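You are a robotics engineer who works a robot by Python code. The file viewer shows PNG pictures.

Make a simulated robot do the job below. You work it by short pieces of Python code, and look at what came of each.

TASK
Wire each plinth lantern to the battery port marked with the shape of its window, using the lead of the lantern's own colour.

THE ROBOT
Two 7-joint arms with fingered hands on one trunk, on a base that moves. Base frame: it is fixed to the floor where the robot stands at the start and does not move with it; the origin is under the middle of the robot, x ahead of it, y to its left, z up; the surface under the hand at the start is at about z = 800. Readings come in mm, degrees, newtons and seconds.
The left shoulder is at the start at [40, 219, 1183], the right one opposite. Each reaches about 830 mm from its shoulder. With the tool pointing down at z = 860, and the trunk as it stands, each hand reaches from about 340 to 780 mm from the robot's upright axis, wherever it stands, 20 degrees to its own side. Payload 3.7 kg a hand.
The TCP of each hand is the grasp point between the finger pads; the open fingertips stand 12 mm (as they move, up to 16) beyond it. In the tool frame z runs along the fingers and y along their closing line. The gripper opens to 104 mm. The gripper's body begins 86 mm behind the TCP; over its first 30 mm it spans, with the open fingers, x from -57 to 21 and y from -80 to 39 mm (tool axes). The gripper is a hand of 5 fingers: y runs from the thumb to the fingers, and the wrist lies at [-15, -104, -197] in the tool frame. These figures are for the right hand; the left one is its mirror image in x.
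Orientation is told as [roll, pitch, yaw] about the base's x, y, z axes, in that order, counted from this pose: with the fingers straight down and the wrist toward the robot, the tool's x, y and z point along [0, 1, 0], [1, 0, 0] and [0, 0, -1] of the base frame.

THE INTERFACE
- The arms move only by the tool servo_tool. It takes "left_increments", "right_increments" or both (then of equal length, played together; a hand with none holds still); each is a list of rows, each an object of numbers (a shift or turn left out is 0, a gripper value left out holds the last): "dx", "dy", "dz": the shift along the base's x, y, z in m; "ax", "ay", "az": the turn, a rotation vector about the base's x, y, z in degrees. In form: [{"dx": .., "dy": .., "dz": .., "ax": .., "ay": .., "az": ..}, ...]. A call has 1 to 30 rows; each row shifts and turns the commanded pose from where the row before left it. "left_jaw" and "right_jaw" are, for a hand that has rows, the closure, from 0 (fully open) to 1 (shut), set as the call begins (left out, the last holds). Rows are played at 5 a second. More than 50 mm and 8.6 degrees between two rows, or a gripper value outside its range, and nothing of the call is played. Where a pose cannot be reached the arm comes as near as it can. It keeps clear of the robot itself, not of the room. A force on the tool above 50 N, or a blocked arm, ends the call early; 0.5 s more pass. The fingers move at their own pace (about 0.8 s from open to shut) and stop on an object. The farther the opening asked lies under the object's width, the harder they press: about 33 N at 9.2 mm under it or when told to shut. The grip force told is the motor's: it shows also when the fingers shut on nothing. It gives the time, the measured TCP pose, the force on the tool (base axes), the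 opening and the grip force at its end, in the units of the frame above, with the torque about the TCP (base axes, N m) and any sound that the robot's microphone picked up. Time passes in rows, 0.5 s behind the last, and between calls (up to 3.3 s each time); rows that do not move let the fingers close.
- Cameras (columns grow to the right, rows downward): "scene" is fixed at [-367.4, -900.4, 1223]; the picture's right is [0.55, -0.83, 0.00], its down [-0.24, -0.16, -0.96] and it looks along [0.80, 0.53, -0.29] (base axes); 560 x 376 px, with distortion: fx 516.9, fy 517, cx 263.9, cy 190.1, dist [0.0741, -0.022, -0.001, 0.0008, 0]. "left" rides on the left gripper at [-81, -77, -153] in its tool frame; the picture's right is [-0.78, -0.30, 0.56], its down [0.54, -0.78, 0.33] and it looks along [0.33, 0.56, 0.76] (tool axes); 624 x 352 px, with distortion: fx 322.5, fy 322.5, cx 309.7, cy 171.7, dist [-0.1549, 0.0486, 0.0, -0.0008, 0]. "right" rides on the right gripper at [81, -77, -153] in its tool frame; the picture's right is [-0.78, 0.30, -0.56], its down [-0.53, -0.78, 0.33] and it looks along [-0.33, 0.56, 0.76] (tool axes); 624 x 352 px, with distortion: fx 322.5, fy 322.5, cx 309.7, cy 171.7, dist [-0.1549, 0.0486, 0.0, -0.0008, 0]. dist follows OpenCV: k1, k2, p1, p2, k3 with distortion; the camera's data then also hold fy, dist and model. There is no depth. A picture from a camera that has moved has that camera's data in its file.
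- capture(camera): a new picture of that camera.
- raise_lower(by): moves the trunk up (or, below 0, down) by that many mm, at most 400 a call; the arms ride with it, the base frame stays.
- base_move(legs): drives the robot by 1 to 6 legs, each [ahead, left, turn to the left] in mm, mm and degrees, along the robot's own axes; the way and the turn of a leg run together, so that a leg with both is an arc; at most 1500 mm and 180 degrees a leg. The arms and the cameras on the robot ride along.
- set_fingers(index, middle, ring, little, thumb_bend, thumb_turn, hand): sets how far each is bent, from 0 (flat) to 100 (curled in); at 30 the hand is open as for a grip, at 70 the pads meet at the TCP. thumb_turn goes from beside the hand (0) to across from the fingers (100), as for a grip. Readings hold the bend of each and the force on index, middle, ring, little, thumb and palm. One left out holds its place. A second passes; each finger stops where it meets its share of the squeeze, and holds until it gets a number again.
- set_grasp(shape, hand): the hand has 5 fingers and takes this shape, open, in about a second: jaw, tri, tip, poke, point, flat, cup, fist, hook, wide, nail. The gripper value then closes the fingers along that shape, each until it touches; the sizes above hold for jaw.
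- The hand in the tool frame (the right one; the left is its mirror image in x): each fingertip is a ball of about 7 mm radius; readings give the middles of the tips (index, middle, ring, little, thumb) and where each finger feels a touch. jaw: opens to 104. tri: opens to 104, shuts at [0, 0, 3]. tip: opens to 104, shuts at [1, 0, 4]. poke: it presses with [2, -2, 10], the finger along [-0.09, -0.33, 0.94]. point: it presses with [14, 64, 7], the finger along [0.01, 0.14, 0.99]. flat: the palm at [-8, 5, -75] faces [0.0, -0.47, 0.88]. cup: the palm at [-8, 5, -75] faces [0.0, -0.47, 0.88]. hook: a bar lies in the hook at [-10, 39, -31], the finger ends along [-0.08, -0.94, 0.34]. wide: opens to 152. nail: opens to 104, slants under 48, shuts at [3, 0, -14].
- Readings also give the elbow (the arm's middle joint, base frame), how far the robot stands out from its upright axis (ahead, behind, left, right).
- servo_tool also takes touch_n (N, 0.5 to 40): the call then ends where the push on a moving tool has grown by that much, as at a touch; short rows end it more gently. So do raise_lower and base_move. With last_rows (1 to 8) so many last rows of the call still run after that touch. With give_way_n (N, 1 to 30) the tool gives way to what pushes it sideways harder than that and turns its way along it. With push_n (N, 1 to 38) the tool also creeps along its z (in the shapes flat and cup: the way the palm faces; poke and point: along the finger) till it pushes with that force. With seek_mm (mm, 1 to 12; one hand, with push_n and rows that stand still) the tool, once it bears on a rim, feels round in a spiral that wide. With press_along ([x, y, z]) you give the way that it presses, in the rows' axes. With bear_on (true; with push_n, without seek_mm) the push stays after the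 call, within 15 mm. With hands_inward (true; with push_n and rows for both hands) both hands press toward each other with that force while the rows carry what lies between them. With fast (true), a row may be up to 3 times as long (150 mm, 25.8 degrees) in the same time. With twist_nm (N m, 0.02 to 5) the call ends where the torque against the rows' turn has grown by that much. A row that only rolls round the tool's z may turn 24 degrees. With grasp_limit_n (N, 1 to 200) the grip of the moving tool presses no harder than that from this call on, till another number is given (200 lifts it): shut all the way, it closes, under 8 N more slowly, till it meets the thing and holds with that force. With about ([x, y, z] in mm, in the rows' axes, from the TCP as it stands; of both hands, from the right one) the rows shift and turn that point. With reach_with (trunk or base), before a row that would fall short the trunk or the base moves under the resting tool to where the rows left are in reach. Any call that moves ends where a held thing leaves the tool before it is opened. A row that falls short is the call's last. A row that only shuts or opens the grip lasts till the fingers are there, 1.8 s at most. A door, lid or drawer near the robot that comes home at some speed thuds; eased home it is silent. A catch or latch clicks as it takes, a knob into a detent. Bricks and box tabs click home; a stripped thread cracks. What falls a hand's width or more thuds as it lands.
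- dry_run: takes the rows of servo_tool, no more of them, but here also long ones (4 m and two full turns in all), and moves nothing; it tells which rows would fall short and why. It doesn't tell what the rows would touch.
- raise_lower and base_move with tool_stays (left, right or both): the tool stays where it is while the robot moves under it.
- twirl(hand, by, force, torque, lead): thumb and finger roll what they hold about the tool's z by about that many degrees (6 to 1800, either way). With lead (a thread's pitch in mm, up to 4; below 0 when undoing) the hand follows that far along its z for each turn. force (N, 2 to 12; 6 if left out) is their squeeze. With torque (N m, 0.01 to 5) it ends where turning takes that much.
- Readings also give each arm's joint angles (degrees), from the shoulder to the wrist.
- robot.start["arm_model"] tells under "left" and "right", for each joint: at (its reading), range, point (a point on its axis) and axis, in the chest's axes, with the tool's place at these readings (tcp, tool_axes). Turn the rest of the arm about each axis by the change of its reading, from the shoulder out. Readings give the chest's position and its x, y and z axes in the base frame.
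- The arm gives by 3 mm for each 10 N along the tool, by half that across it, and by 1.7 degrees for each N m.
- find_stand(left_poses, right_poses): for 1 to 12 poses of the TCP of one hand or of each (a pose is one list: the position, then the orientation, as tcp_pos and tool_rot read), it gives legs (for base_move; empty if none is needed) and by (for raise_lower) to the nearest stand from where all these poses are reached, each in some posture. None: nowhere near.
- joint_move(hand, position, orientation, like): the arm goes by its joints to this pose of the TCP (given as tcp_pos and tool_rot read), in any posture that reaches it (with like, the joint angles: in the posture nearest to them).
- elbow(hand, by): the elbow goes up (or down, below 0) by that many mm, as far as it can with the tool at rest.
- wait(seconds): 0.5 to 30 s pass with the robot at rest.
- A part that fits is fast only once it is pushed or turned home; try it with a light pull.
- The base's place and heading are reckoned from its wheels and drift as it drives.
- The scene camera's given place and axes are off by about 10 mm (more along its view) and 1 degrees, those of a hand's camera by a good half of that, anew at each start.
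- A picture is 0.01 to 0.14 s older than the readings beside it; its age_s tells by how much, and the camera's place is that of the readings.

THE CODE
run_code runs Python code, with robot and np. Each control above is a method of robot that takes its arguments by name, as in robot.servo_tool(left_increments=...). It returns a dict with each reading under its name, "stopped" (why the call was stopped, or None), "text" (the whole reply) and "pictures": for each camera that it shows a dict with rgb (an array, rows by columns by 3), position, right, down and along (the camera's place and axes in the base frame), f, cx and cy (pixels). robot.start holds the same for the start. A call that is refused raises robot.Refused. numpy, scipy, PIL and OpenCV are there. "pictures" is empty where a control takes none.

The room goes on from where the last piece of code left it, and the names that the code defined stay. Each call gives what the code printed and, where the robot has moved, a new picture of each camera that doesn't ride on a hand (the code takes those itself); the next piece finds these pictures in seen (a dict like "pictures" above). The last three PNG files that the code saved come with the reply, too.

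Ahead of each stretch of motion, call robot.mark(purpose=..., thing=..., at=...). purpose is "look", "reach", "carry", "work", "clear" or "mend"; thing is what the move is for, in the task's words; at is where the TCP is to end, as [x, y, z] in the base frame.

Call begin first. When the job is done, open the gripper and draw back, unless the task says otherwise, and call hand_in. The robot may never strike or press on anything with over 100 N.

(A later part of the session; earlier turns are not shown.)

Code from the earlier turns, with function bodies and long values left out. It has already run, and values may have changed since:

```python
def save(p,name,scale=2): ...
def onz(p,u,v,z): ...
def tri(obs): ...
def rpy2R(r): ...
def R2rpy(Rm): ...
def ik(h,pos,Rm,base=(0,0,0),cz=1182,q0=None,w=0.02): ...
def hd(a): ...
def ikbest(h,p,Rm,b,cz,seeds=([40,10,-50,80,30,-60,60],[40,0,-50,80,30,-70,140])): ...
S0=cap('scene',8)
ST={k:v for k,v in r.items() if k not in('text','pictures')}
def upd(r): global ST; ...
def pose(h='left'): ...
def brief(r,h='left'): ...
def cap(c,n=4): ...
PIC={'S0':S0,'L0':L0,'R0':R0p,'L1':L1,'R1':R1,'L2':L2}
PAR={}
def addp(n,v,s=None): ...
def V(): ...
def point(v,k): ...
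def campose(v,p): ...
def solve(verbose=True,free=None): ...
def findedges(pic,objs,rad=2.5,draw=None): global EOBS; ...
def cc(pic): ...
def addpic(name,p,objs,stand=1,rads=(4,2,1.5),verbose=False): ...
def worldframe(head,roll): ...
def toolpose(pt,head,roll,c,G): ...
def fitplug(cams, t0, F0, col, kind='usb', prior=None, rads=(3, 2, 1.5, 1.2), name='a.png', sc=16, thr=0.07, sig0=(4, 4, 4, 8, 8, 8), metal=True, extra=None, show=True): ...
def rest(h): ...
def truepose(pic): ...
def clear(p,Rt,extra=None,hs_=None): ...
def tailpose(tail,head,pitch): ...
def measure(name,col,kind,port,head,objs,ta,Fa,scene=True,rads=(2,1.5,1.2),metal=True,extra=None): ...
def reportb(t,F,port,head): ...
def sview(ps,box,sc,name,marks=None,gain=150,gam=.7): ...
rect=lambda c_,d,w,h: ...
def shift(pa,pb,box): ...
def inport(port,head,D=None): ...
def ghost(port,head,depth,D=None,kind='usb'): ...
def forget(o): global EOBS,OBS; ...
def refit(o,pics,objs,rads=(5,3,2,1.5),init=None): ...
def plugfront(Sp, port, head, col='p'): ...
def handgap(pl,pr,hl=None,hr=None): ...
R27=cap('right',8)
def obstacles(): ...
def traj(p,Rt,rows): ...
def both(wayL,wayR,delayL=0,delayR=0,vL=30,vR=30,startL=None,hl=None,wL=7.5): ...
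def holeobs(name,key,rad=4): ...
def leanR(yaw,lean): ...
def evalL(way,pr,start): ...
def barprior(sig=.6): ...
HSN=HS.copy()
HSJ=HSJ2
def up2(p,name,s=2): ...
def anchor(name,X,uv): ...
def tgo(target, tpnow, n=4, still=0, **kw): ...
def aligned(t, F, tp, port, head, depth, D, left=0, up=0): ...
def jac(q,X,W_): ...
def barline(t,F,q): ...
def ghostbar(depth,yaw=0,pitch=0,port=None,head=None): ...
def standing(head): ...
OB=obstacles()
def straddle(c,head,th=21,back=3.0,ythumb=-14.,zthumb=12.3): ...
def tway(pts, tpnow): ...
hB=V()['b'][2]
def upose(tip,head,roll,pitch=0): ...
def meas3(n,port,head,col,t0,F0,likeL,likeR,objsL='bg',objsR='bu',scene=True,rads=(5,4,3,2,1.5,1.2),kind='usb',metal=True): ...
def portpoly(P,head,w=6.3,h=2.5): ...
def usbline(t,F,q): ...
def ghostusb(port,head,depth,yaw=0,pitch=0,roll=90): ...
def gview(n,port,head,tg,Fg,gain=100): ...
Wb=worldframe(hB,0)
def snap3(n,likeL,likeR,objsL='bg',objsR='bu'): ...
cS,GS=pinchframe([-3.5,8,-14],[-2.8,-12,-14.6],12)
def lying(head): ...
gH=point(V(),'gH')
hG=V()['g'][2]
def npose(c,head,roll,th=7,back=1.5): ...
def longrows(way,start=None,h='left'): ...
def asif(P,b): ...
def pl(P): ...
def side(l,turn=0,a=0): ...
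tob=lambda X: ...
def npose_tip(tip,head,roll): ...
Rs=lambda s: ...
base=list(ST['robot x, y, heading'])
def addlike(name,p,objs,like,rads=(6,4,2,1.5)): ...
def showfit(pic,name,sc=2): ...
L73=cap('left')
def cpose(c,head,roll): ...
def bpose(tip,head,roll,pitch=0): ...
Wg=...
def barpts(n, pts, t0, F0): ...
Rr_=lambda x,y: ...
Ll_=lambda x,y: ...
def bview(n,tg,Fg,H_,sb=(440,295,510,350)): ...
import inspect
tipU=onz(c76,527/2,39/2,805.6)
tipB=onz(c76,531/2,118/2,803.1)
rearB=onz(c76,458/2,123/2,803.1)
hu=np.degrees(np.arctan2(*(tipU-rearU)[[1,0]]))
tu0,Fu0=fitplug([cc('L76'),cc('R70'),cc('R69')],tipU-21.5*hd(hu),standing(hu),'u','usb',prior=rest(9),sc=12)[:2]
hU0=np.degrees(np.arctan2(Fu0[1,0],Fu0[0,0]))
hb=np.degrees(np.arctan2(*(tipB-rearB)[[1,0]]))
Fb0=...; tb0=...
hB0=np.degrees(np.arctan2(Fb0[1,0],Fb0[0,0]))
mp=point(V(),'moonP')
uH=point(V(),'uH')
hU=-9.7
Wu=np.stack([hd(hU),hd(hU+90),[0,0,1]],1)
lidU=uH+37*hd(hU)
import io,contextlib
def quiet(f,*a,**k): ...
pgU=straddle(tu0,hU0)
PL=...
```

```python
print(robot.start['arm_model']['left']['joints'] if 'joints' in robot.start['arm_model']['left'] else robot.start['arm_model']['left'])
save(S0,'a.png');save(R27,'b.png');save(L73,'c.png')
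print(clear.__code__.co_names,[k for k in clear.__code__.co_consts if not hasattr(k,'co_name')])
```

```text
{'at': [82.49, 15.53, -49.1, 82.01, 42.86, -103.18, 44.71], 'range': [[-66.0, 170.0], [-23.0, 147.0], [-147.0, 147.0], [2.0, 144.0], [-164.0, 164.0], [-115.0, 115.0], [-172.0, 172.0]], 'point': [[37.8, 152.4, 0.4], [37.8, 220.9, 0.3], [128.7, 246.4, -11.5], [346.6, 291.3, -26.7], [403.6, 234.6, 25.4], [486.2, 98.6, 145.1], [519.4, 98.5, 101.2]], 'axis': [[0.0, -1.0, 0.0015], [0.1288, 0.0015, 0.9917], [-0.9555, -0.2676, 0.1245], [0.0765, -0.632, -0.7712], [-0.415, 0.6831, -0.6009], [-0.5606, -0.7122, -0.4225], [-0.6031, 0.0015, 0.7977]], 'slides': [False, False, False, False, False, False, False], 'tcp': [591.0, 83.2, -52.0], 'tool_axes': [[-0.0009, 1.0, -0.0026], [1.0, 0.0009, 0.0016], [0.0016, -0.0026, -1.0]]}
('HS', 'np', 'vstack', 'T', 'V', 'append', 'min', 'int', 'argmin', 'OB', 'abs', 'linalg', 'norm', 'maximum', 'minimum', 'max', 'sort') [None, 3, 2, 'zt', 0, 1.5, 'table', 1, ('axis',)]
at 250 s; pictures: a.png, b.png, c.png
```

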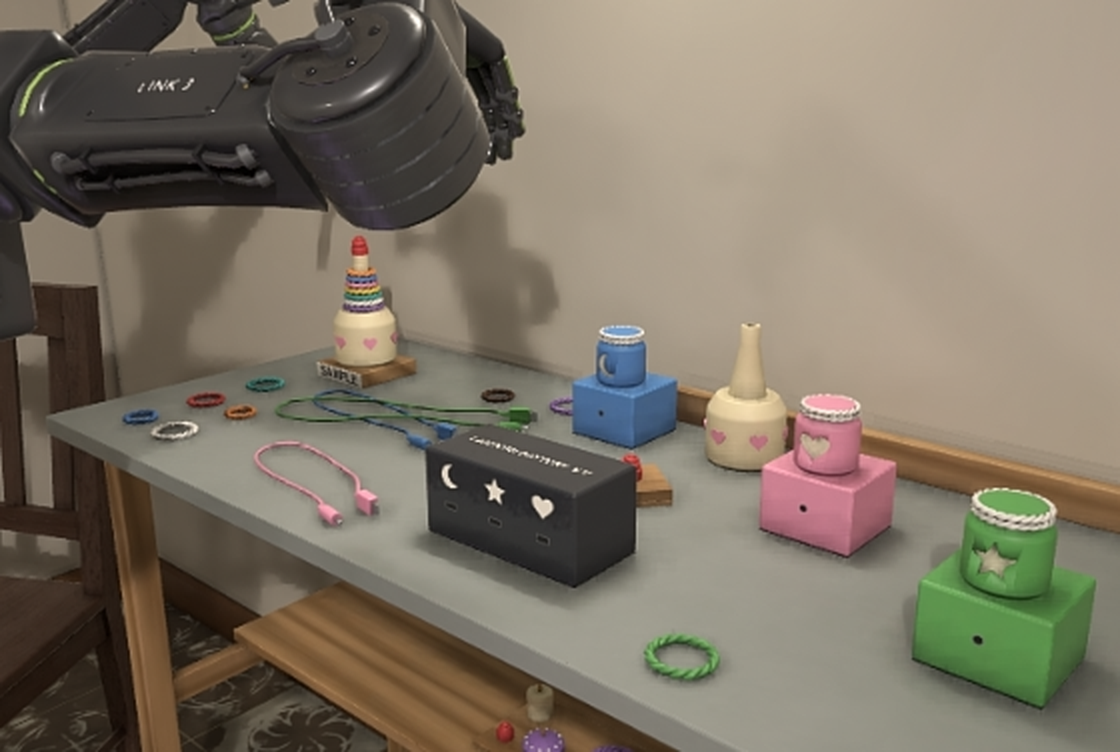

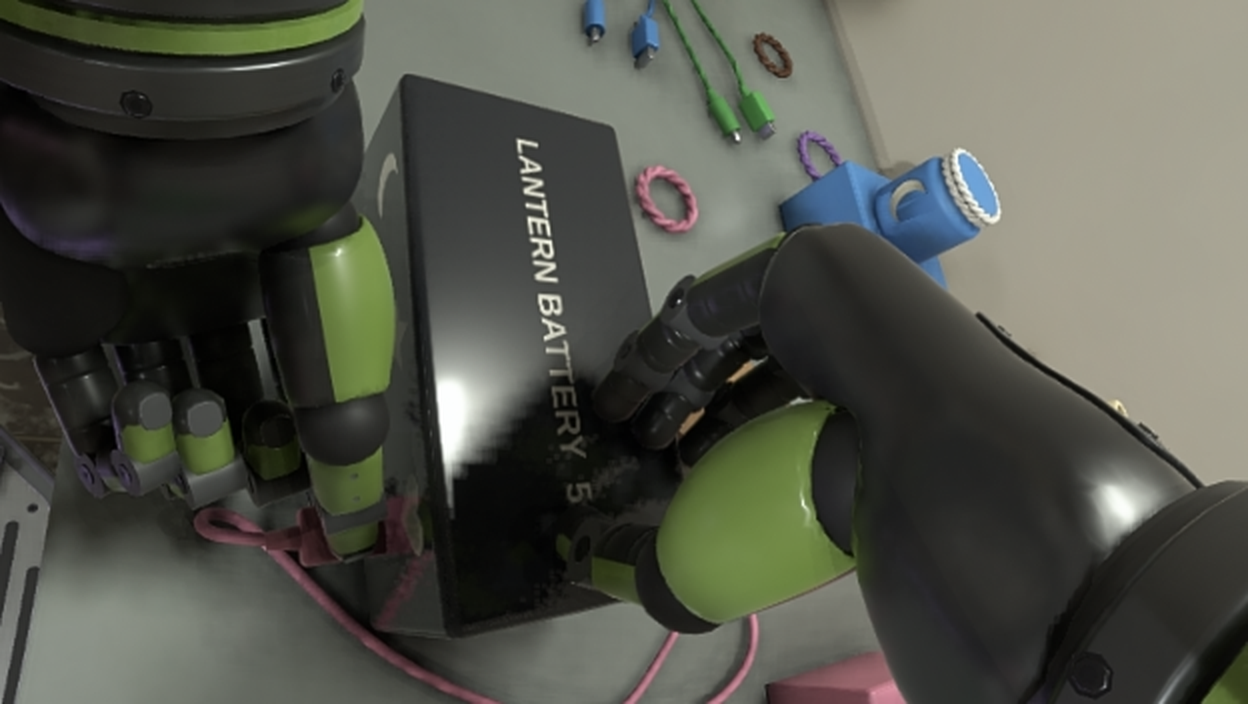

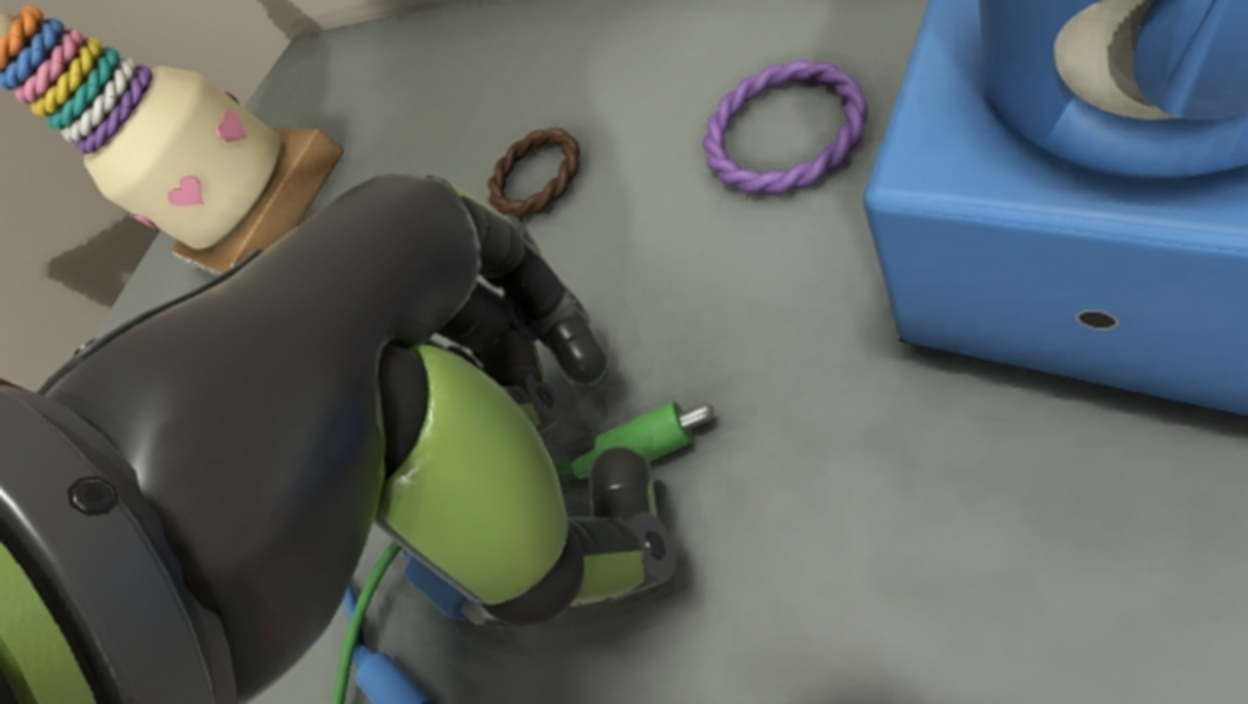

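```python
print(OB() if callable(OB) else OB)
cS0=cc('S0')
bb=onz(cS0,373,226,796.6); print('bottle base',bb)
for z in (940,950,960,970): print(z,onz(cS0,375.2,162.5,z))
print(HSJ)
for b in [side(150),side(170),side(200)]:
    print('stand',np.round(b,1))
    for yaw,lean in [(71,36),(60,36),(50,36),(40,36),(50,45),(60,25)]:
        Rm=leanR(yaw,lean); p=lidU+np.array([3,-2,22])
        o=ikbest('right',p,Rm,b,1186,seeds=([33,40,-18,81,113,-78,-70],[50,20,-30,50,60,-70,-40]))
        print('  ',yaw,lean,np.round(o[0]),round(float(o[1]),2),np.round(o[2][3]),np.round(o[2][5]))
```

```text
[('b', array([ 374.4, -425.1,  839.1]), array([[ 1. ,  0.1,  0. ],
       [-0.1,  1. , -0. ],
       [-0. ,  0. ,  1. ]]), array([44.9, 89.9, 42.5])), ('u', array([ 682.7, -361.2,  829. ]), array([[ 1. ,  0.2,  0. ],
       [-0.2,  1. , -0. ],
       [-0. ,  0. ,  1. ]]), array([45.2, 44.9, 32.4])), ('ujar', array([ 674.6, -359.8,  892.6]), array([[ 1. ,  0.2,  0. ],
       [-0.2,  1. , -0. ],
       [-0. ,  0. ,  1. ]]), array([29., 29., 31.])), ('p', array([ 540.2, -646.6,  829. ]), array([[ 1. ,  0.2,  0. ],
       [-0.2,  1. , -0. ],
       [-0. ,  0. ,  1. ]]), array([45.2, 44.9, 32.4])), ('pjar', array([ 532.1, -645.2,  892.6]), array([[ 1. ,  0.2,  0. ],
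       [-0.2,  1. , -0. ],
       [-0. ,  0. ,  1. ]]), array([29., 29., 31.])), ('g', array([ 386.3, -819.9,  829. ]), array([[ 1. ,  0.2,  0. ],
       [-0.2,  1. , -0. ],
       [-0. ,  0. ,  1. ]]), array([45.2, 44.9, 32.4])), ('gjar', array([ 378.2, -818.4,  892.6]), array([[ 1. ,  0.2,  0. ],
       [-0.2,  1. , -0. ],
       [-0. ,  0. ,  1. ]]), array([29., 29., 31.])), ('bottle', array([ 665. , -505. ,  841.6]), array([[1., 0., 0.],
       [0., 1., 0.],
       [0., 0., 1.]]), array([45., 45., 45.])), ('neck', array([ 665. , -505. ,  926.6]), array([[1., 0., 0.],
       [0., 1., 0.],
       [0., 0., 1.]]), array([18., 18., 45.])), ('knob', array([ 515. , -452. ,  805.6]), array([[ 0.8, -0.7,  0. ],
       [ 0.7,  0.8,  0. ],
       [ 0. ,  0. ,  1. ]]), array([35., 35.,  9.])), ('knobtop', array([ 515. , -452. ,  828.6]), array([[1., 0., 0.],
       [0., 1., 0.],
       [0., 0., 1.]]), array([12., 12., 16.])), ('sample', array([715. ,  80. , 906.6]), array([[1., 0., 0.],
       [0., 1., 0.],
       [0., 0., 1.]]), array([ 55.,  55., 110.]))]
bottle base [ 687.7 -513.3  796.6]
940 [ 702.4 -505.5  940. ]
950 [ 664.3 -519.5  950. ]
960 [ 626.3 -533.4  960. ]
970 [ 588.3 -547.4  970. ]
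[[   6.    15.     4.     7. ]
 [   8.    24.6  -12.     9. ]
 [  10.    35.   -36.    10. ]
 [  11.    22.   -75.    14. ]
 [   0.   -16.     3.     8. ]
 [   0.   -27.3  -16.    11. ]
 [   3.   -38.   -47.    13. ]
 [   6.   -36.   -72.    19. ]
 [ -11.    15.     4.     7. ]
 [ -28.    16.     0.     7. ]
 [ -43.    18.   -12.     7. ]
 [ -11.    35.   -36.    10. ]
 [ -28.    35.   -38.    10. ]
 [ -44.    33.   -45.    10. ]
 [ -10.    22.   -75.    13. ]
 [ -27.    20.   -78.    13. ]
 [ -45.    15.   -82.    13. ]
 [   2.     5.  -100.    22. ]
 [ -35.     5.  -100.    22. ]
 [   0.   -35.  -115.    25. ]
 [ -35.   -35.  -115.    25. ]
 [ -15.   -65.  -145.    40. ]
 [ -15.  -104.  -197.    55. ]
 [  81.   -77.  -153.    32. ]
 [  50.   -75.  -155.    25. ]]
stand [ -53.4 -399.5   -9.4]
   71 36 [ 74. -13. -50.   8. 122. -48. -94.] 61.16 [ 256. -581. 1117.] [ 540. -545. 1052.]
   60 36 [ 74. -14. -51.   8. 123. -41. -90.] 38.72 [ 255. -575. 1114.] [ 537. -534. 1047.]
   50 36 [ 73. -16. -53.   8. 124. -33. -86.] 19.65 [ 253. -568. 1113.] [ 534. -520. 1044.]
   40 36 [ 72. -18. -36.   8. 102. -26. -79.] 2.64 [ 251. -559. 1111.] [ 530. -502. 1042.]
   50 45 [  69.  -16.  -30.    8.  117.  -36. -101.] 18.84 [ 250. -573. 1097.] [ 528. -529. 1015.]
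   60 25 [ 77. -16. -58.   8. 114. -41. -76.] 43.16 [ 257. -567. 1130.] [ 541. -519. 1078.]
stand [ -50.1 -379.8   -9.4]
   71 36 [ 74. -12. -37.   8. 109. -51. -94.] 57.25 [ 260. -571. 1117.] [ 545. -544. 1052.]
   60 36 [ 74. -13. -45.   8. 117. -44. -91.] 34.4 [ 259. -566. 1114.] [ 543. -534. 1047.]
   50 36 [ 73. -14. -43.   8. 114. -37. -86.] 14.81 [ 258. -559. 1113.] [ 541. -521. 1044.]
   40 36 [ 67. -13. -36.  20.  90. -28. -67.] 0.05 [ 250. -566. 1084.] [ 534. -502. 1042.]
   50 45 [  70.  -14.  -32.    8.  119.  -38. -101.] 14.25 [ 254. -564. 1097.] [ 534. -530. 1014.]
   60 25 [ 77. -14. -57.   7. 113. -43. -77.] 38.47 [ 261. -557. 1130.] [ 547. -518. 1078.]
stand [ -45.2 -350.2   -9.4]
   71 36 [ 75.  -9. -52.   8. 125. -53. -95.] 52.29 [ 266. -556. 1117.] [ 552. -543. 1052.]
   60 36 [ 74. -10. -43.   8. 116. -47. -91.] 28.92 [ 265. -552. 1114.] [ 550. -534. 1047.]
   50 36 [ 73. -11. -46.   8. 118. -40. -87.] 8.64 [ 264. -546. 1112.] [ 549. -522. 1043.]
   40 36 [ 63.  -7. -37.  31.  84. -30. -58.] 0.02 [ 248. -567. 1060.] [ 534. -502. 1042.]
   50 45 [  70.  -11.  -31.    8.  118.  -42. -101.] 8.47 [ 260. -550. 1096.] [ 541. -531. 1012.]
   60 25 [ 77. -11. -52.   8. 109. -47. -79.] 32.39 [ 268. -543. 1131.] [ 556. -517. 1079.]
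at 250 s; pictures: none, as the robot has not moved
```

```python
for i,o in enumerate(OB):
    if o[0] in('bottle','neck'):
        OB[i]=(o[0],np.array([683,-512,o[1][2]]),o[2],o[3])
def sight(cam,X,P,hs):
    # min clearance of the line of sight cam->X from the hand's spheres
    C=P[0]+hs[:,:3]@P[1].T; d=(cam-X); L=np.linalg.norm(d); d=d/L
    s=np.clip((C-X)@d,0,L); return np.min(np.linalg.norm(C-X-s[:,None]*d,axis=1)-hs[:,3])
Pb=bpose(uH-Wu@np.array([8,0,0]),hU,52)
Pg_=bpose(gH-Wg@np.array([8,0,0]),hG,52); pr=pose('right'); print('green ref sight',sight(pr[0]+pr[1]@np.array([81,-77,-153]),gH-Wg@np.array([8,0,0]),Pg_,HSN))
for yaw,lean in [(71,36),(60,36),(50,36),(40,36),(60,45),(50,45)]:
    Rm=leanR(yaw,lean); p=lidU+np.array([3,-2,22])
    cam=p+Rm@np.array([81,-77,-153])
    hsr=HSJ
    print(yaw,lean,'cam',np.round(Wu.T@(cam-uH)),'sight',round(sight(cam,uH-Wu@np.array([8,0,0]),Pb,HSN),1),'gap',handgap(bpose(uH,hU,52),(p,Rm),HSN,HSJ),{k:round(v[0] if hasattr(v,'__len__') else v) for k,v in clear(p,Rm,hs_=HSJ).items() if (v[0] if hasattr(v,'__len__') else v)<60} if False else '')
for l in (230,280,320):
  for cz in (1186,1110):
    b=side(l); print('stand',l,cz)
    for yaw,lean in [(65,36),(58,36),(50,36)]:
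        o=ikbest('right',lidU+np.array([3,-2,28]),leanR(yaw,lean),b,cz,seeds=([33,40,-18,81,113,-78,-70],[50,20,-30,50,60,-70,-40]))
        print('   R',yaw,lean,np.round(o[0]),round(float(o[1]),2))
    for k in ('barpick','barhole'):
        o=ikbest('left',*PL[k],b,cz); print('   L',k,np.round(o[0]),round(float(o[1]),2),np.round(o[2][3]))
```

```text
green ref sight 5.82987481757349
71 36 cam [ -64. -139.  191.] sight 5.8 gap (37, 23, 1) 
60 36 cam [ -88. -116.  191.] sight 0.5 gap (37, 23, 2) 
50 36 cam [-106.  -92.  191.] sight -4.7 gap (36, 23, 2) 
40 36 cam [-120.  -65.  191.] sight -10.0 gap (36, 23, 2) 
60 45 cam [ -92. -126.  167.] sight 2.7 gap (40, 23, 1) 
50 45 cam [-112. -101.  167.] sight -2.4 gap (40, 23, 1) 
stand 230 1186
   R 65 36 [ 75.  -7. -45.   8. 119. -54. -93.] 34.38
   R 58 36 [ 74.  -7. -45.   8. 119. -50. -91.] 19.36
   R 50 36 [ 74.  -8. -42.   8. 114. -44. -87.] 2.7
   L barpick [ 33.  46. -49.  97.  34. -53.  43.] 0.01 [204.  82. 998.]
   L barhole [ 53.   3. -28.  48.  30. -81. 127.] 0.01 [ 294. -145. 1008.]
stand 230 1110
   R 65 36 [ 81.  -7. -46.   8. 117. -58. -85.] 25.67
   R 58 36 [ 81.  -7. -40.   8. 110. -54. -82.] 10.33
   R 50 36 [ 73.  -4. -35.  27.  92. -47. -64.] 0.04
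   L barpick [ 36.  47. -42. 105.  39. -65.  41.] 0.02 [213.  88. 937.]
   L barhole [ 56.   3. -25.  57.  30. -92. 130.] 0.01 [ 305. -143.  949.]
stand 280 1186
   R 65 36 [ 75.  -2. -47.   8. 121. -59. -94.] 29.94
   R 58 36 [ 74.  -3. -44.   8. 119. -55. -92.] 14.54
   R 50 36 [ 68.  -1. -30.  20.  98. -49. -80.] 0.07
   L barpick [ 34.  39. -51.  98.  28. -58.  47.] 0.0 [224. 102. 982.]
   L barhole [ 55.  -3. -30.  43.  29. -78. 131.] 0.01 [ 303. -128. 1019.]
stand 280 1110
   R 65 36 [ 81.  -3. -36.   8. 108. -63. -86.] 21.44
   R 58 36 [ 81.  -3. -32.   8. 103. -60. -83.] 5.73
   R 50 36 [ 70.   3. -33.  34.  92. -50. -62.] 0.02
   L barpick [ 39.  41. -47. 106.  34. -69.  47.] 0.0 [239. 109. 928.]
   L barhole [ 58.  -2. -27.  52.  28. -90. 134.] 0.01 [ 312. -125.  958.]
stand 320 1186
   R 65 36 [ 75.   1. -44.   8. 119. -63. -95.] 28.46
   R 58 36 [ 74.   1. -40.   8. 115. -59. -93.] 12.84
   R 50 36 [ 66.   4. -30.  24.  99. -52. -79.] 0.05
   L barpick [ 35.  34. -53.  97.  23. -62.  50.] 0.0 [239. 114. 971.]
   L barhole [ 58.  -7. -32.  37.  28. -75. 133.] 0.02 [ 310. -116. 1034.]
stand 320 1110
   R 65 36 [ 81.   1. -31.   8. 104. -67. -87.] 20.09
   R 58 36 [ 81.   1. -30.   8. 102. -64. -84.] 4.17
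   R 50 36 [ 69.   7. -32.  37.  93. -54. -63.] 0.02
   L barpick [ 41.  36. -50. 105.  30. -73.  50.] 0.0 [258. 120. 917.]
   L barhole [ 60.  -7. -29.  47.  27. -87. 136.] 0.01 [ 318. -112.  971.]
at 250 s; pictures: none, as the robot has not moved
```

```python
def drytest(way,h='left',b=None,start=None):
    w=[asif(P,b) if b is not None else P for P in way]
    rows=longrows(w,start=start,h=h)
    r=robot.dry_run(**{h+'_increments':rows})
    return r['text'].split('\n')[0:3]
print(Pbat if 'Pbat' in globals() else None, R70['st']['right_tcp_pos'],R70['st']['right_tool_rot'],R70['st']['right_joint angles'],R70['st']['robot x, y, heading'])
p0,R0_=pose('left')
up=lambda P,z:(P[0]+np.array([0,0,z]),P[1])
carry=[up(pgU,40),upose((410,-225,905),-88,25),upose((335,-240,880),-86,45),upose((300,-285,856),-55,68),upose(mp-Wb@np.array([30,-20,-8]),-22,83),upose(mp-Wb@np.array([18,0,0]),hB,90),upose(mp+Wb@np.array([5,0,0]),hB,90),PL['usbpush'],(PL['usbpush'][0]+Wb@np.array([-15,32,45]),PL['usbpush'][1])]
mid=[npose(np.array([360,-620,960]),-35,38),npose(np.array([470,-380,980]),-80,12)]
for b in (None,side(170),side(220)):
    print(b,drytest(mid+[up(pgU,40),pgU]+carry,b=b))
```

```text
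None [370.0, -471.1, 895.8] [0.1, 0.0, 52.2] [48.7, 15.0, -57.2, 103.5, 48.2, -77.3, 6.6] [-65.4, -462.2, -9.4]
None ['every row is in reach', 'left fingertips at the last pose, as now bent (base frame): [[283.0, -314.0, 858.0], [267.0, -306.0, 896.0], [250.0, -303.0, 902.0], [238.0, -301.0, 907.0], [282.0, -340.0, 889.0]]']
[np.float64(-50.134586418924215), np.float64(-379.7827325268152), -9.4] ['every row is in reach', 'left fingertips at the last pose, as now bent (base frame): [[255.0, -482.0, 858.0], [239.0, -474.0, 896.0], [222.0, -471.0, 902.0], [210.0, -468.0, 907.0], [254.0, -508.0, 889.0]]']
[np.float64(-41.96828830684309), np.float64(-330.4541244464667), -9.4] ['every row is in reach', 'left fingertips at the last pose, as now bent (base frame): [[247.0, -531.0, 858.0], [231.0, -523.0, 896.0], [214.0, -520.0, 902.0], [202.0, -518.0, 907.0], [246.0, -557.0, 889.0]]']
at 250 s; pictures: scene
```

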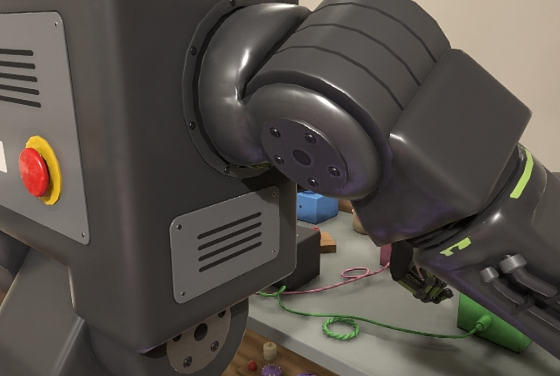

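```python
DL=210; Dw=DL*hd(base[2]+90)
hovL=(pgU[0]+np.array([0,0,110])-Dw,pgU[1])
Rbat=rpy2R([0,0,52]) if True else None
hovR=(np.array([370,-469,940.])-Dw,Rbat)
p0,R0_=pose('left'); pr0,Rr0=pose('right')
def slerp(Ra,Rb,f):
    from scipy.spatial.transform import Rotation as Ro
    return Ro.from_rotvec(Ro.from_matrix(Rb@Ra.T).as_rotvec()*f).as_matrix()@Ra
wayL=[(np.array([330,-720,930.]),slerp(R0_,hovL[1],0.13)),(np.array([400,-570,965.]),slerp(R0_,hovL[1],0.5)),(np.array([485,-450,945.]),slerp(R0_,hovL[1],0.85)),hovL]
wayR=[(pr0+np.array([0,0,32]),Rr0),(np.array([360,-770,985.]),slerp(Rr0,Rbat,0.45)),hovR]
rl,rr=both(wayL,wayR,delayL=0,delayR=2,vL=34,vR=18)
print(len(rl),len(rr))
print(R2rpy(Rbat))
for f in (0,0.5,1):
    print(f,{k:v for k,v in clear(hovL[0]+f*Dw,hovL[1],hs_=HSN).items() if np.ravel(v)[0]<70},{k:v for k,v in clear(hovR[0]+f*Dw,hovR[1],hs_=HSJ).items() if np.ravel(v)[0]<70})
```

```text
16 rows; hand gap [52, 61, 79, 102, 119, 125, 129, 139, 149, 159, 170, 173, 178, 188, 206, 216]
clearance {'gjar': (np.float64(22.8), 5, 0.0), 'g': (np.float64(25.3), 0, 0.0)} wrist 349 462
clearance {'gjar': (np.float64(9.7), 4, 0.0)} wrist 493 746
every row is in reach
16 16
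[ 0.  0. 52.]
Traceback (most recent call last):
  File "code173", line 16, in <module>
    print(f,{k:v for k,v in clear(hovL[0]+f*Dw,hovL[1],hs_=HSN).items() if np.ravel(v)[0]<70},{k:v for k,v in clear(hovR[0]+f*Dw,hovR[1],hs_=HSJ).items() if np.ravel(v)[0]<70})
                            ^^^^^^^^^^^^^^^^^^^^^^^^^^^^^^^^^^^^^^^^^
AttributeError: 'list' object has no attribute 'items'
at 250 s; pictures: scene
```

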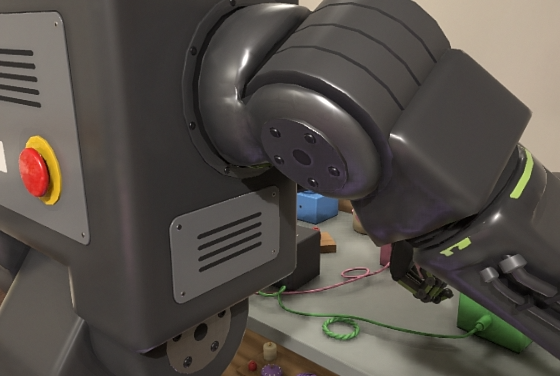

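```python
for f in (0,0.5,1):
    print(f,clear(hovL[0]+f*Dw,hovL[1],hs_=HSN)[:2],clear(hovR[0]+f*Dw,hovR[1],hs_=HSJ)[:2])
robot.mark(purpose="reach",thing="blue lead's flat plug (left hand); battery (right hand)",at=list(np.round(pgU[0])))
r=robot.servo_tool(left_increments=rl,right_increments=rr,left_jaw=0.55)
upd(r); brief(r,'left'); print(r['right_tcp_pos'],r['right_tool_rot'],r['right_wrist_force'],r['stands out'])
L87=cap('left');R87=cap('right');save(L87,'a.png');save(R87,'b.png')
```

```text
0 [(np.float64(65.34609686124874), 'b', 5), (np.float64(80.21263024083872), 'knobtop', 4)] [(np.float64(88.45729023877936), 'gjar', 5), (np.float64(103.6805073054942), 'g', 4)]
0.5 [(np.float64(85.27957696972304), 'ujar', 2), (np.float64(92.14142128544628), 'b', 5)] [(np.float64(62.37157115669751), 'b', 0), (np.float64(110.44059606521299), 'pjar', 10)]
1 [(np.float64(112.00313149509918), 'table', 5), (np.float64(143.9498934287302), 'ujar', 1)] [(np.float64(47.44045534655663), 'b', 0), (np.float64(130.89384259038945), 'table', 0)]
t 254.1 stopped: None
   tcp_pos [526.3, -397.3, 908.3]
   tool_rot [-20.8, -14.3, -9.2]
   wrist_force [0.2, 0.2, 0.0]
   moment [0.0, 0.03, -0.02]
   opening 44.7
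   grasp_force 0.1
   finger forces [0.0, 0.1, 0.0, 0.0, 0.0, 0.0]
   fingertips [[-0.8, 30.1, -14.1], [8.4, -4.3, -46.9], [24.7, -7.2, -55.8], [35.6, -9.2, -62.2], [-0.4, -30.6, -14.3]]
   joint angles [59.0, 62.0, -73.6, 100.6, 45.1, -31.2, 60.4]
   elbow [179.9, -94.9, 1107.1]
   left joints allow a turn about the tool's z of [10.0, -160.0]
   right joints allow a turn about the tool's z of [70.0, -180.0]
   stops so far 1
[334.5, -674.5, 930.7] [0.5, 0.2, 52.0] [0.1, -0.2, 0.7] [630.0, 328.0, 562.0, 456.0]
at 254 s; pictures: scene, a.png, b.png
```

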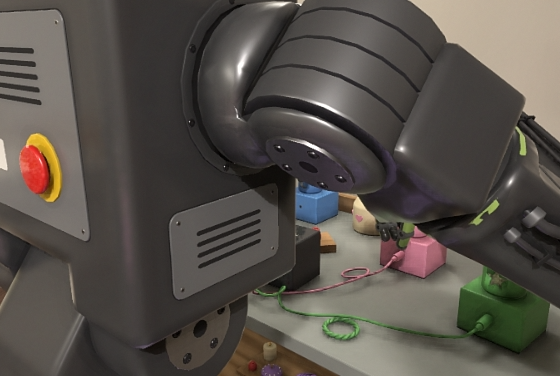

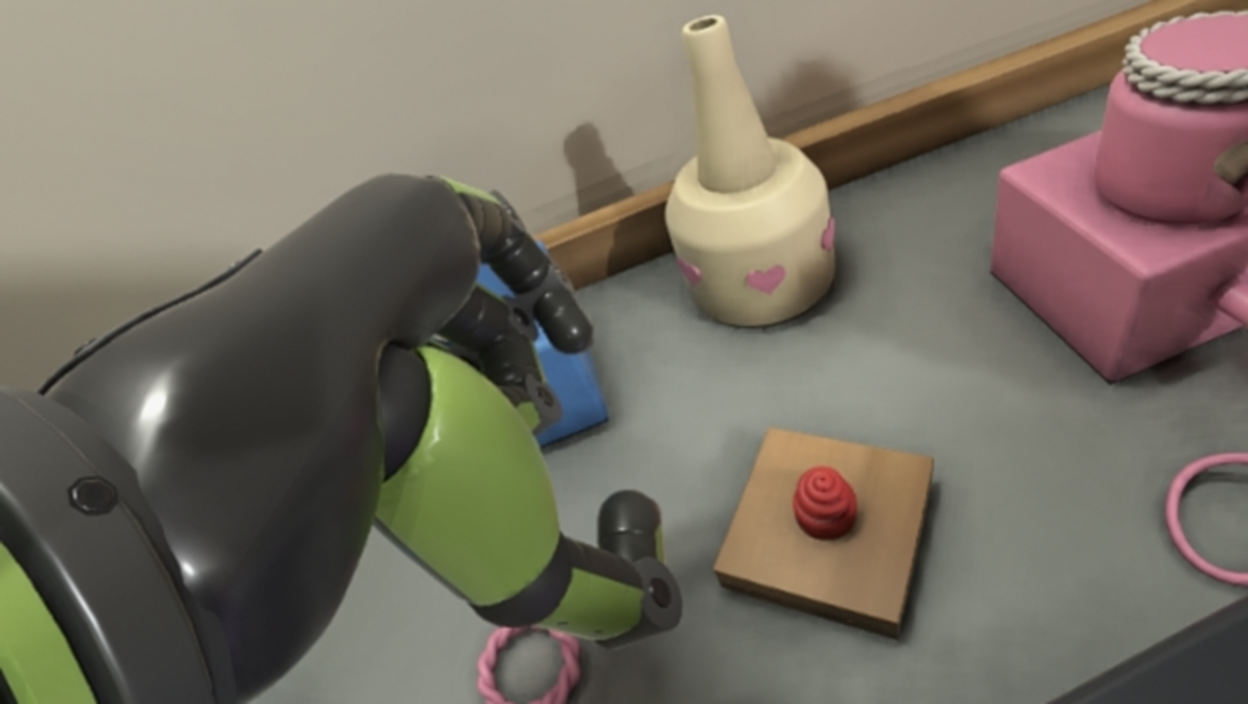

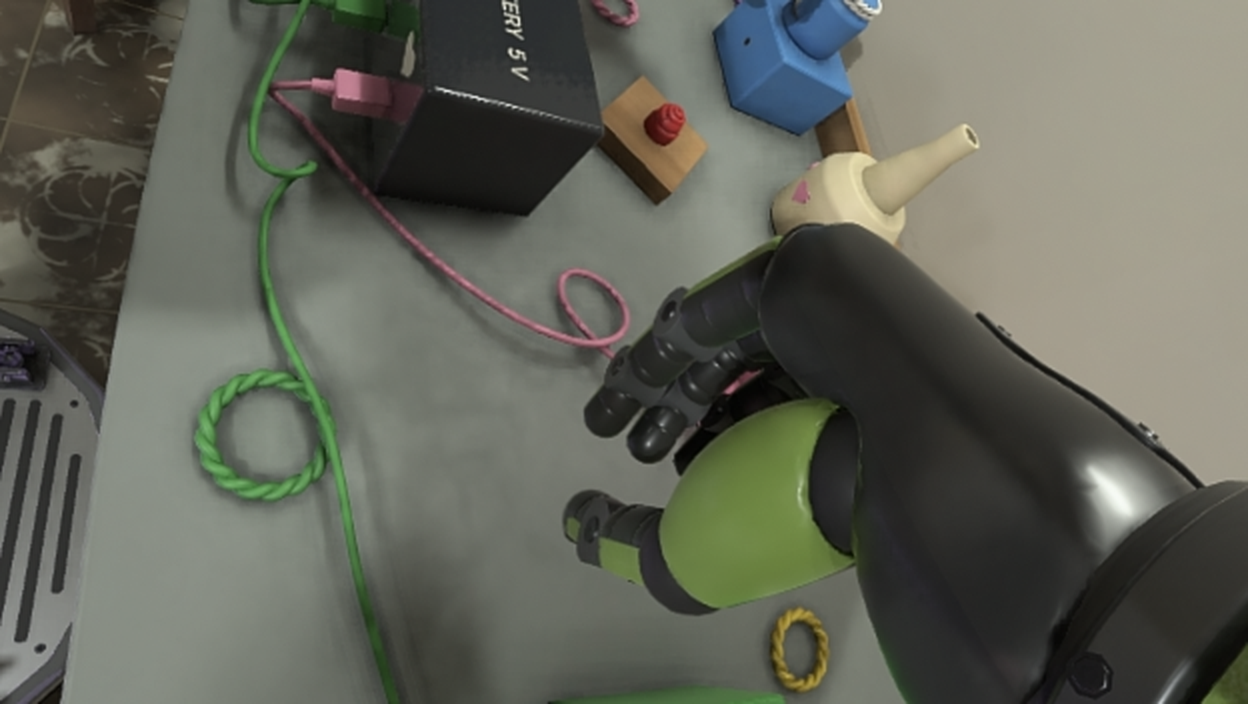

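```python
addlike('L87',L87,'p','L83'); addlike('R87',R87,'bu','R70')
try:
    print('bottle top',tri([(cc('L87'),705/2,23/2),(cc('R87'),970/2,138/2),(cc('S0'),375.2,162.5)]))
except Exception as e: print(e)
robot.mark(purpose="reach",thing="blue lead's flat plug (left hand); battery (right hand)",at=list(np.round(pgU[0])))
r=robot.base_move(legs=[[0,DL,0]])
upd(r); print(r['stopped'],r['robot x, y, heading'],r['left_tcp_pos'],r['left_tool_rot'],r['right_tcp_pos'],r['right_tool_rot'],r['time'])
L88=cap('left');R88=cap('right');S88=cap('scene');save(L88,'a.png');save(R88,'b.png')
```

```text
L87 [ 0.22  1.79  0.08  0.28 -0.06  0.26] 39
R87 [-0.1   0.55  0.5   0.1   0.03  0.02] 64
bottle top (array([ 671.5, -517.9,  948. ]), [0.5, 1.1, 1.0])
None [-45.9, -338.5, -9.3] [561.2, -189.3, 906.3] [-21.3, -14.2, -9.2] [370.6, -467.1, 931.0] [0.3, 0.3, 51.9] 255.7
at 256 s; pictures: scene, a.png, b.png
```

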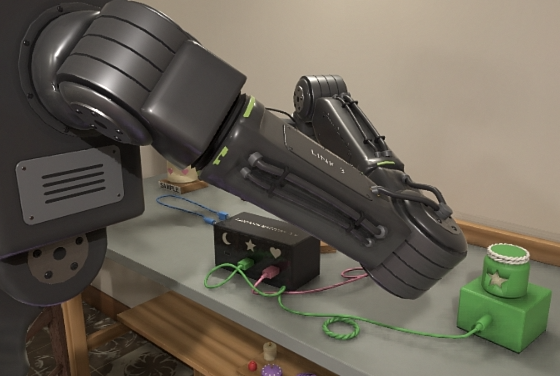

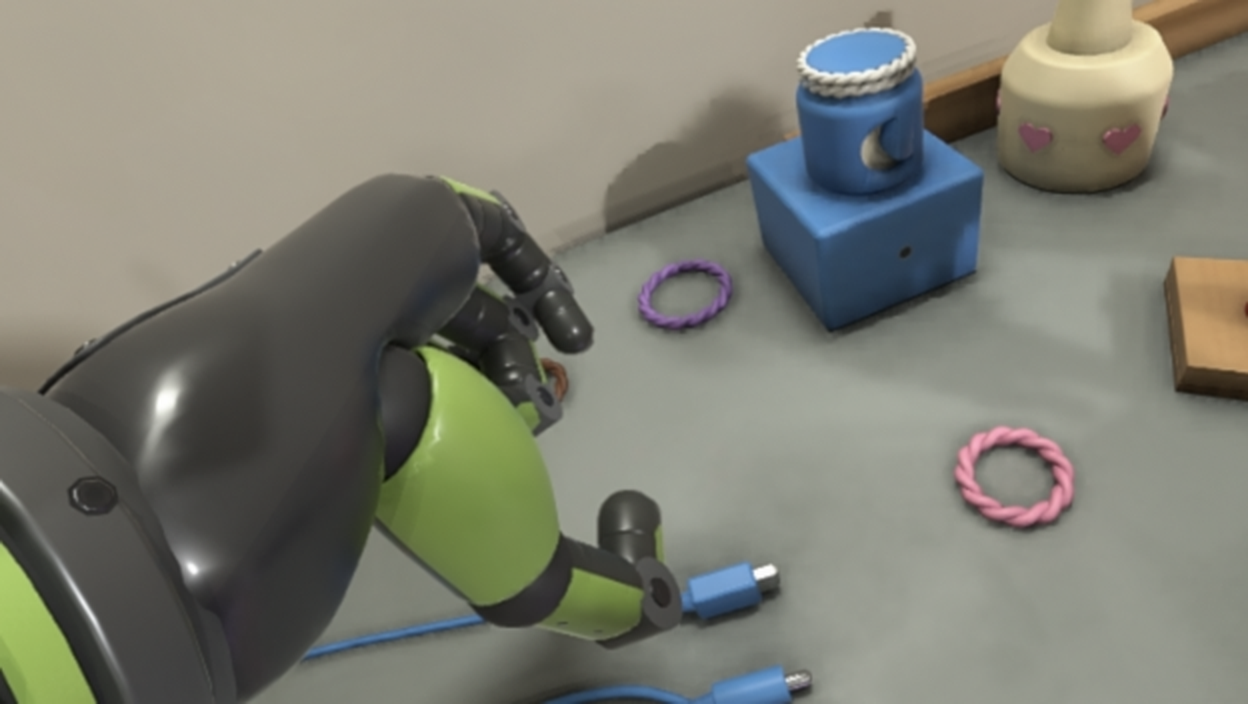

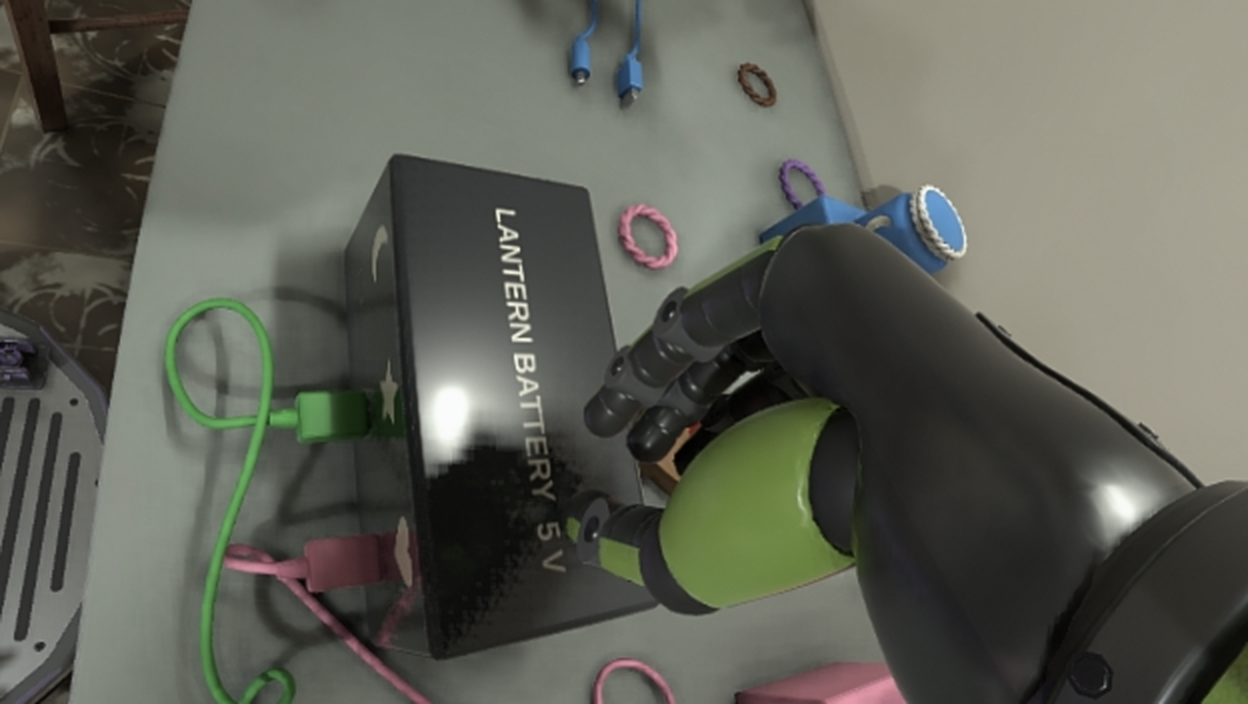

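```python
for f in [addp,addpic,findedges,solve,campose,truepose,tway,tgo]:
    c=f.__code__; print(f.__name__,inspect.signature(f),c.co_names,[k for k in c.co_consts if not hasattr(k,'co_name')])
print(PAR['drift2'],PAR['n_R70'],PAR['n_L73'],PAR['n_L72'],PAR['n_R87'],PAR['n_L87'])
```

```text
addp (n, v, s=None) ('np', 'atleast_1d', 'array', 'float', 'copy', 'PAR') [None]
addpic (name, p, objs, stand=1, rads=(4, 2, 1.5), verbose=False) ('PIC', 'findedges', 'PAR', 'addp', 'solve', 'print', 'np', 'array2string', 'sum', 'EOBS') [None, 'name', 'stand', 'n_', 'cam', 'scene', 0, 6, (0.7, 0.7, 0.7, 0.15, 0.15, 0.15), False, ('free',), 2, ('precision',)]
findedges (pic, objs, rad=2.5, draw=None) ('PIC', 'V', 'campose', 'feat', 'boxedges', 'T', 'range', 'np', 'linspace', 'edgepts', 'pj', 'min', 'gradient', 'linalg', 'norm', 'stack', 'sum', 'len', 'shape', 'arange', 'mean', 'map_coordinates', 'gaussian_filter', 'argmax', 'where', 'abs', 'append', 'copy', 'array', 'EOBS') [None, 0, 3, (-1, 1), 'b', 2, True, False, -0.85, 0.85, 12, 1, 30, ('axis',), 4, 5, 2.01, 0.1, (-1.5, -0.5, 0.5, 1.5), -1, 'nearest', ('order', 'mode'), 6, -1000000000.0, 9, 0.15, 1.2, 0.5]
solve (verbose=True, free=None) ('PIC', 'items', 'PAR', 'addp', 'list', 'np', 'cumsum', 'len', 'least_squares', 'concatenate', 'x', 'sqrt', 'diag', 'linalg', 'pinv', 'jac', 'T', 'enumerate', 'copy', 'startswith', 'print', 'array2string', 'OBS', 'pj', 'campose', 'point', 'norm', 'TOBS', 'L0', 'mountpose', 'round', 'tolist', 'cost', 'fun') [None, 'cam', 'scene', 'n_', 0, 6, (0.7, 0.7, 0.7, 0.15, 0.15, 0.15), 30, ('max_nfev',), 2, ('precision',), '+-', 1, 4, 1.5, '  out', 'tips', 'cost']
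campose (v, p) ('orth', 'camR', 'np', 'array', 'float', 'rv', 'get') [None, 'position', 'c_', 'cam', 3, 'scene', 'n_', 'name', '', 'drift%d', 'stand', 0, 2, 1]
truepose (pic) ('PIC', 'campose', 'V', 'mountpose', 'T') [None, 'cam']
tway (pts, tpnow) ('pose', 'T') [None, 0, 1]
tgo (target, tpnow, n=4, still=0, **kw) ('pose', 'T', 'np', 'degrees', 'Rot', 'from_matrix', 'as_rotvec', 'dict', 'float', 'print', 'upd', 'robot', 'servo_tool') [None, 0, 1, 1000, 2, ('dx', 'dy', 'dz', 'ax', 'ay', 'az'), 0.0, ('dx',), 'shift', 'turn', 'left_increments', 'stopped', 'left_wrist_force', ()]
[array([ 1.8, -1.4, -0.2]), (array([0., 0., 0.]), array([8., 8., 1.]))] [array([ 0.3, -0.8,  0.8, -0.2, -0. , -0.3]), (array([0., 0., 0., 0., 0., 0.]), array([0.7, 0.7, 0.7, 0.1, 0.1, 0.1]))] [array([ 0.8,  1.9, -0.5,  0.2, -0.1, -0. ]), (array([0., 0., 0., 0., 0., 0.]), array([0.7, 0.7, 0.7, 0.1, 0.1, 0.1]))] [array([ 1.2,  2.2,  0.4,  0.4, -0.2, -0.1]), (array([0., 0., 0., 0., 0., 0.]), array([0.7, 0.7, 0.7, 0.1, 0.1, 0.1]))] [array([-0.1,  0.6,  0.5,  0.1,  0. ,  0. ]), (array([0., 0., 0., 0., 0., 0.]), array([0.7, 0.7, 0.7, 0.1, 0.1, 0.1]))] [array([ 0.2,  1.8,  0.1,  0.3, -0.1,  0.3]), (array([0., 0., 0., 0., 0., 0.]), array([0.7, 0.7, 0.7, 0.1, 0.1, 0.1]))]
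at 256 s; pictures: none, as the robot has not moved
```

```python
base=list(ST['robot x, y, heading']); addp('drift3',[0,0,0],[8,8,1.]); STAND=3
PAR['drift3'][0][:]=PAR['drift2'][0]
for nm,p,like in [('L88',L88,'L87'),('R88',R88,'R87')]:
    p['name']=nm; p['stand']=3; PIC[nm]=p
    addp('n_'+nm,np.zeros(6),[0.7,0.7,0.7,0.15,0.15,0.15])
for rad in (7,4,2.5,1.5):
    findedges('L88','u',rad); findedges('R88','bu',rad)
    solve(False,free=['drift3','n_L88','n_R88'])
    print(rad,np.round(PAR['drift3'][0],2),np.round(PAR['n_L88'][0],2),np.round(PAR['n_R88'][0],2))
showfit('L88','a.png'); showfit('R88','b.png')
tu1,Fu1=fitplug([cc('L88'),cc('R88')],tu0,Fu0,'u','usb',prior=rest(9),sc=12,name='c.png')[:2]
hU1=np.degrees(np.arctan2(Fu1[1,0],Fu1[0,0])); print(tu1,hU1)
print(truepose('L88')[0],pose('left')[0],truepose('R88')[0],pose('right')[0])
```

```text
7 [ 0.4  2.3 -0.2] [ 0.6  0.3 -0.7  0.2 -0.   0. ] [-0.6 -0.2  0.9  0.1 -0.1  0.1]
4 [ 0.5  2.3 -0.2] [ 0.6  0.2 -0.7  0.2 -0.   0. ] [-0.6 -0.1  1.   0.  -0.1  0.1]
2.5 [ 0.6  2.4 -0.2] [ 0.6  0.1 -0.7  0.2 -0.   0. ] [-0.6 -0.1  1.1 -0.  -0.   0.1]
1.5 [ 0.5  2.5 -0.2] [ 0.5  0.2 -0.7  0.1 -0.   0. ] [-0.5 -0.1  1.2 -0.1 -0.1  0.1]
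fit [-1.1  1.6 -0.3  0.2 -1.1 -0.5] sd [0.1  0.14 0.28 0.4  0.46 0.44] n 115 cost 47.3
[ 550.9 -194.8  805.3] -104.65234591687596
[ 563.5 -187.6  904.8] [ 561.2 -189.3  906.3] [ 368.7 -465.5  930.8] [ 370.6 -467.1  931. ]
at 256 s; pictures: a.png, b.png, c.png
```

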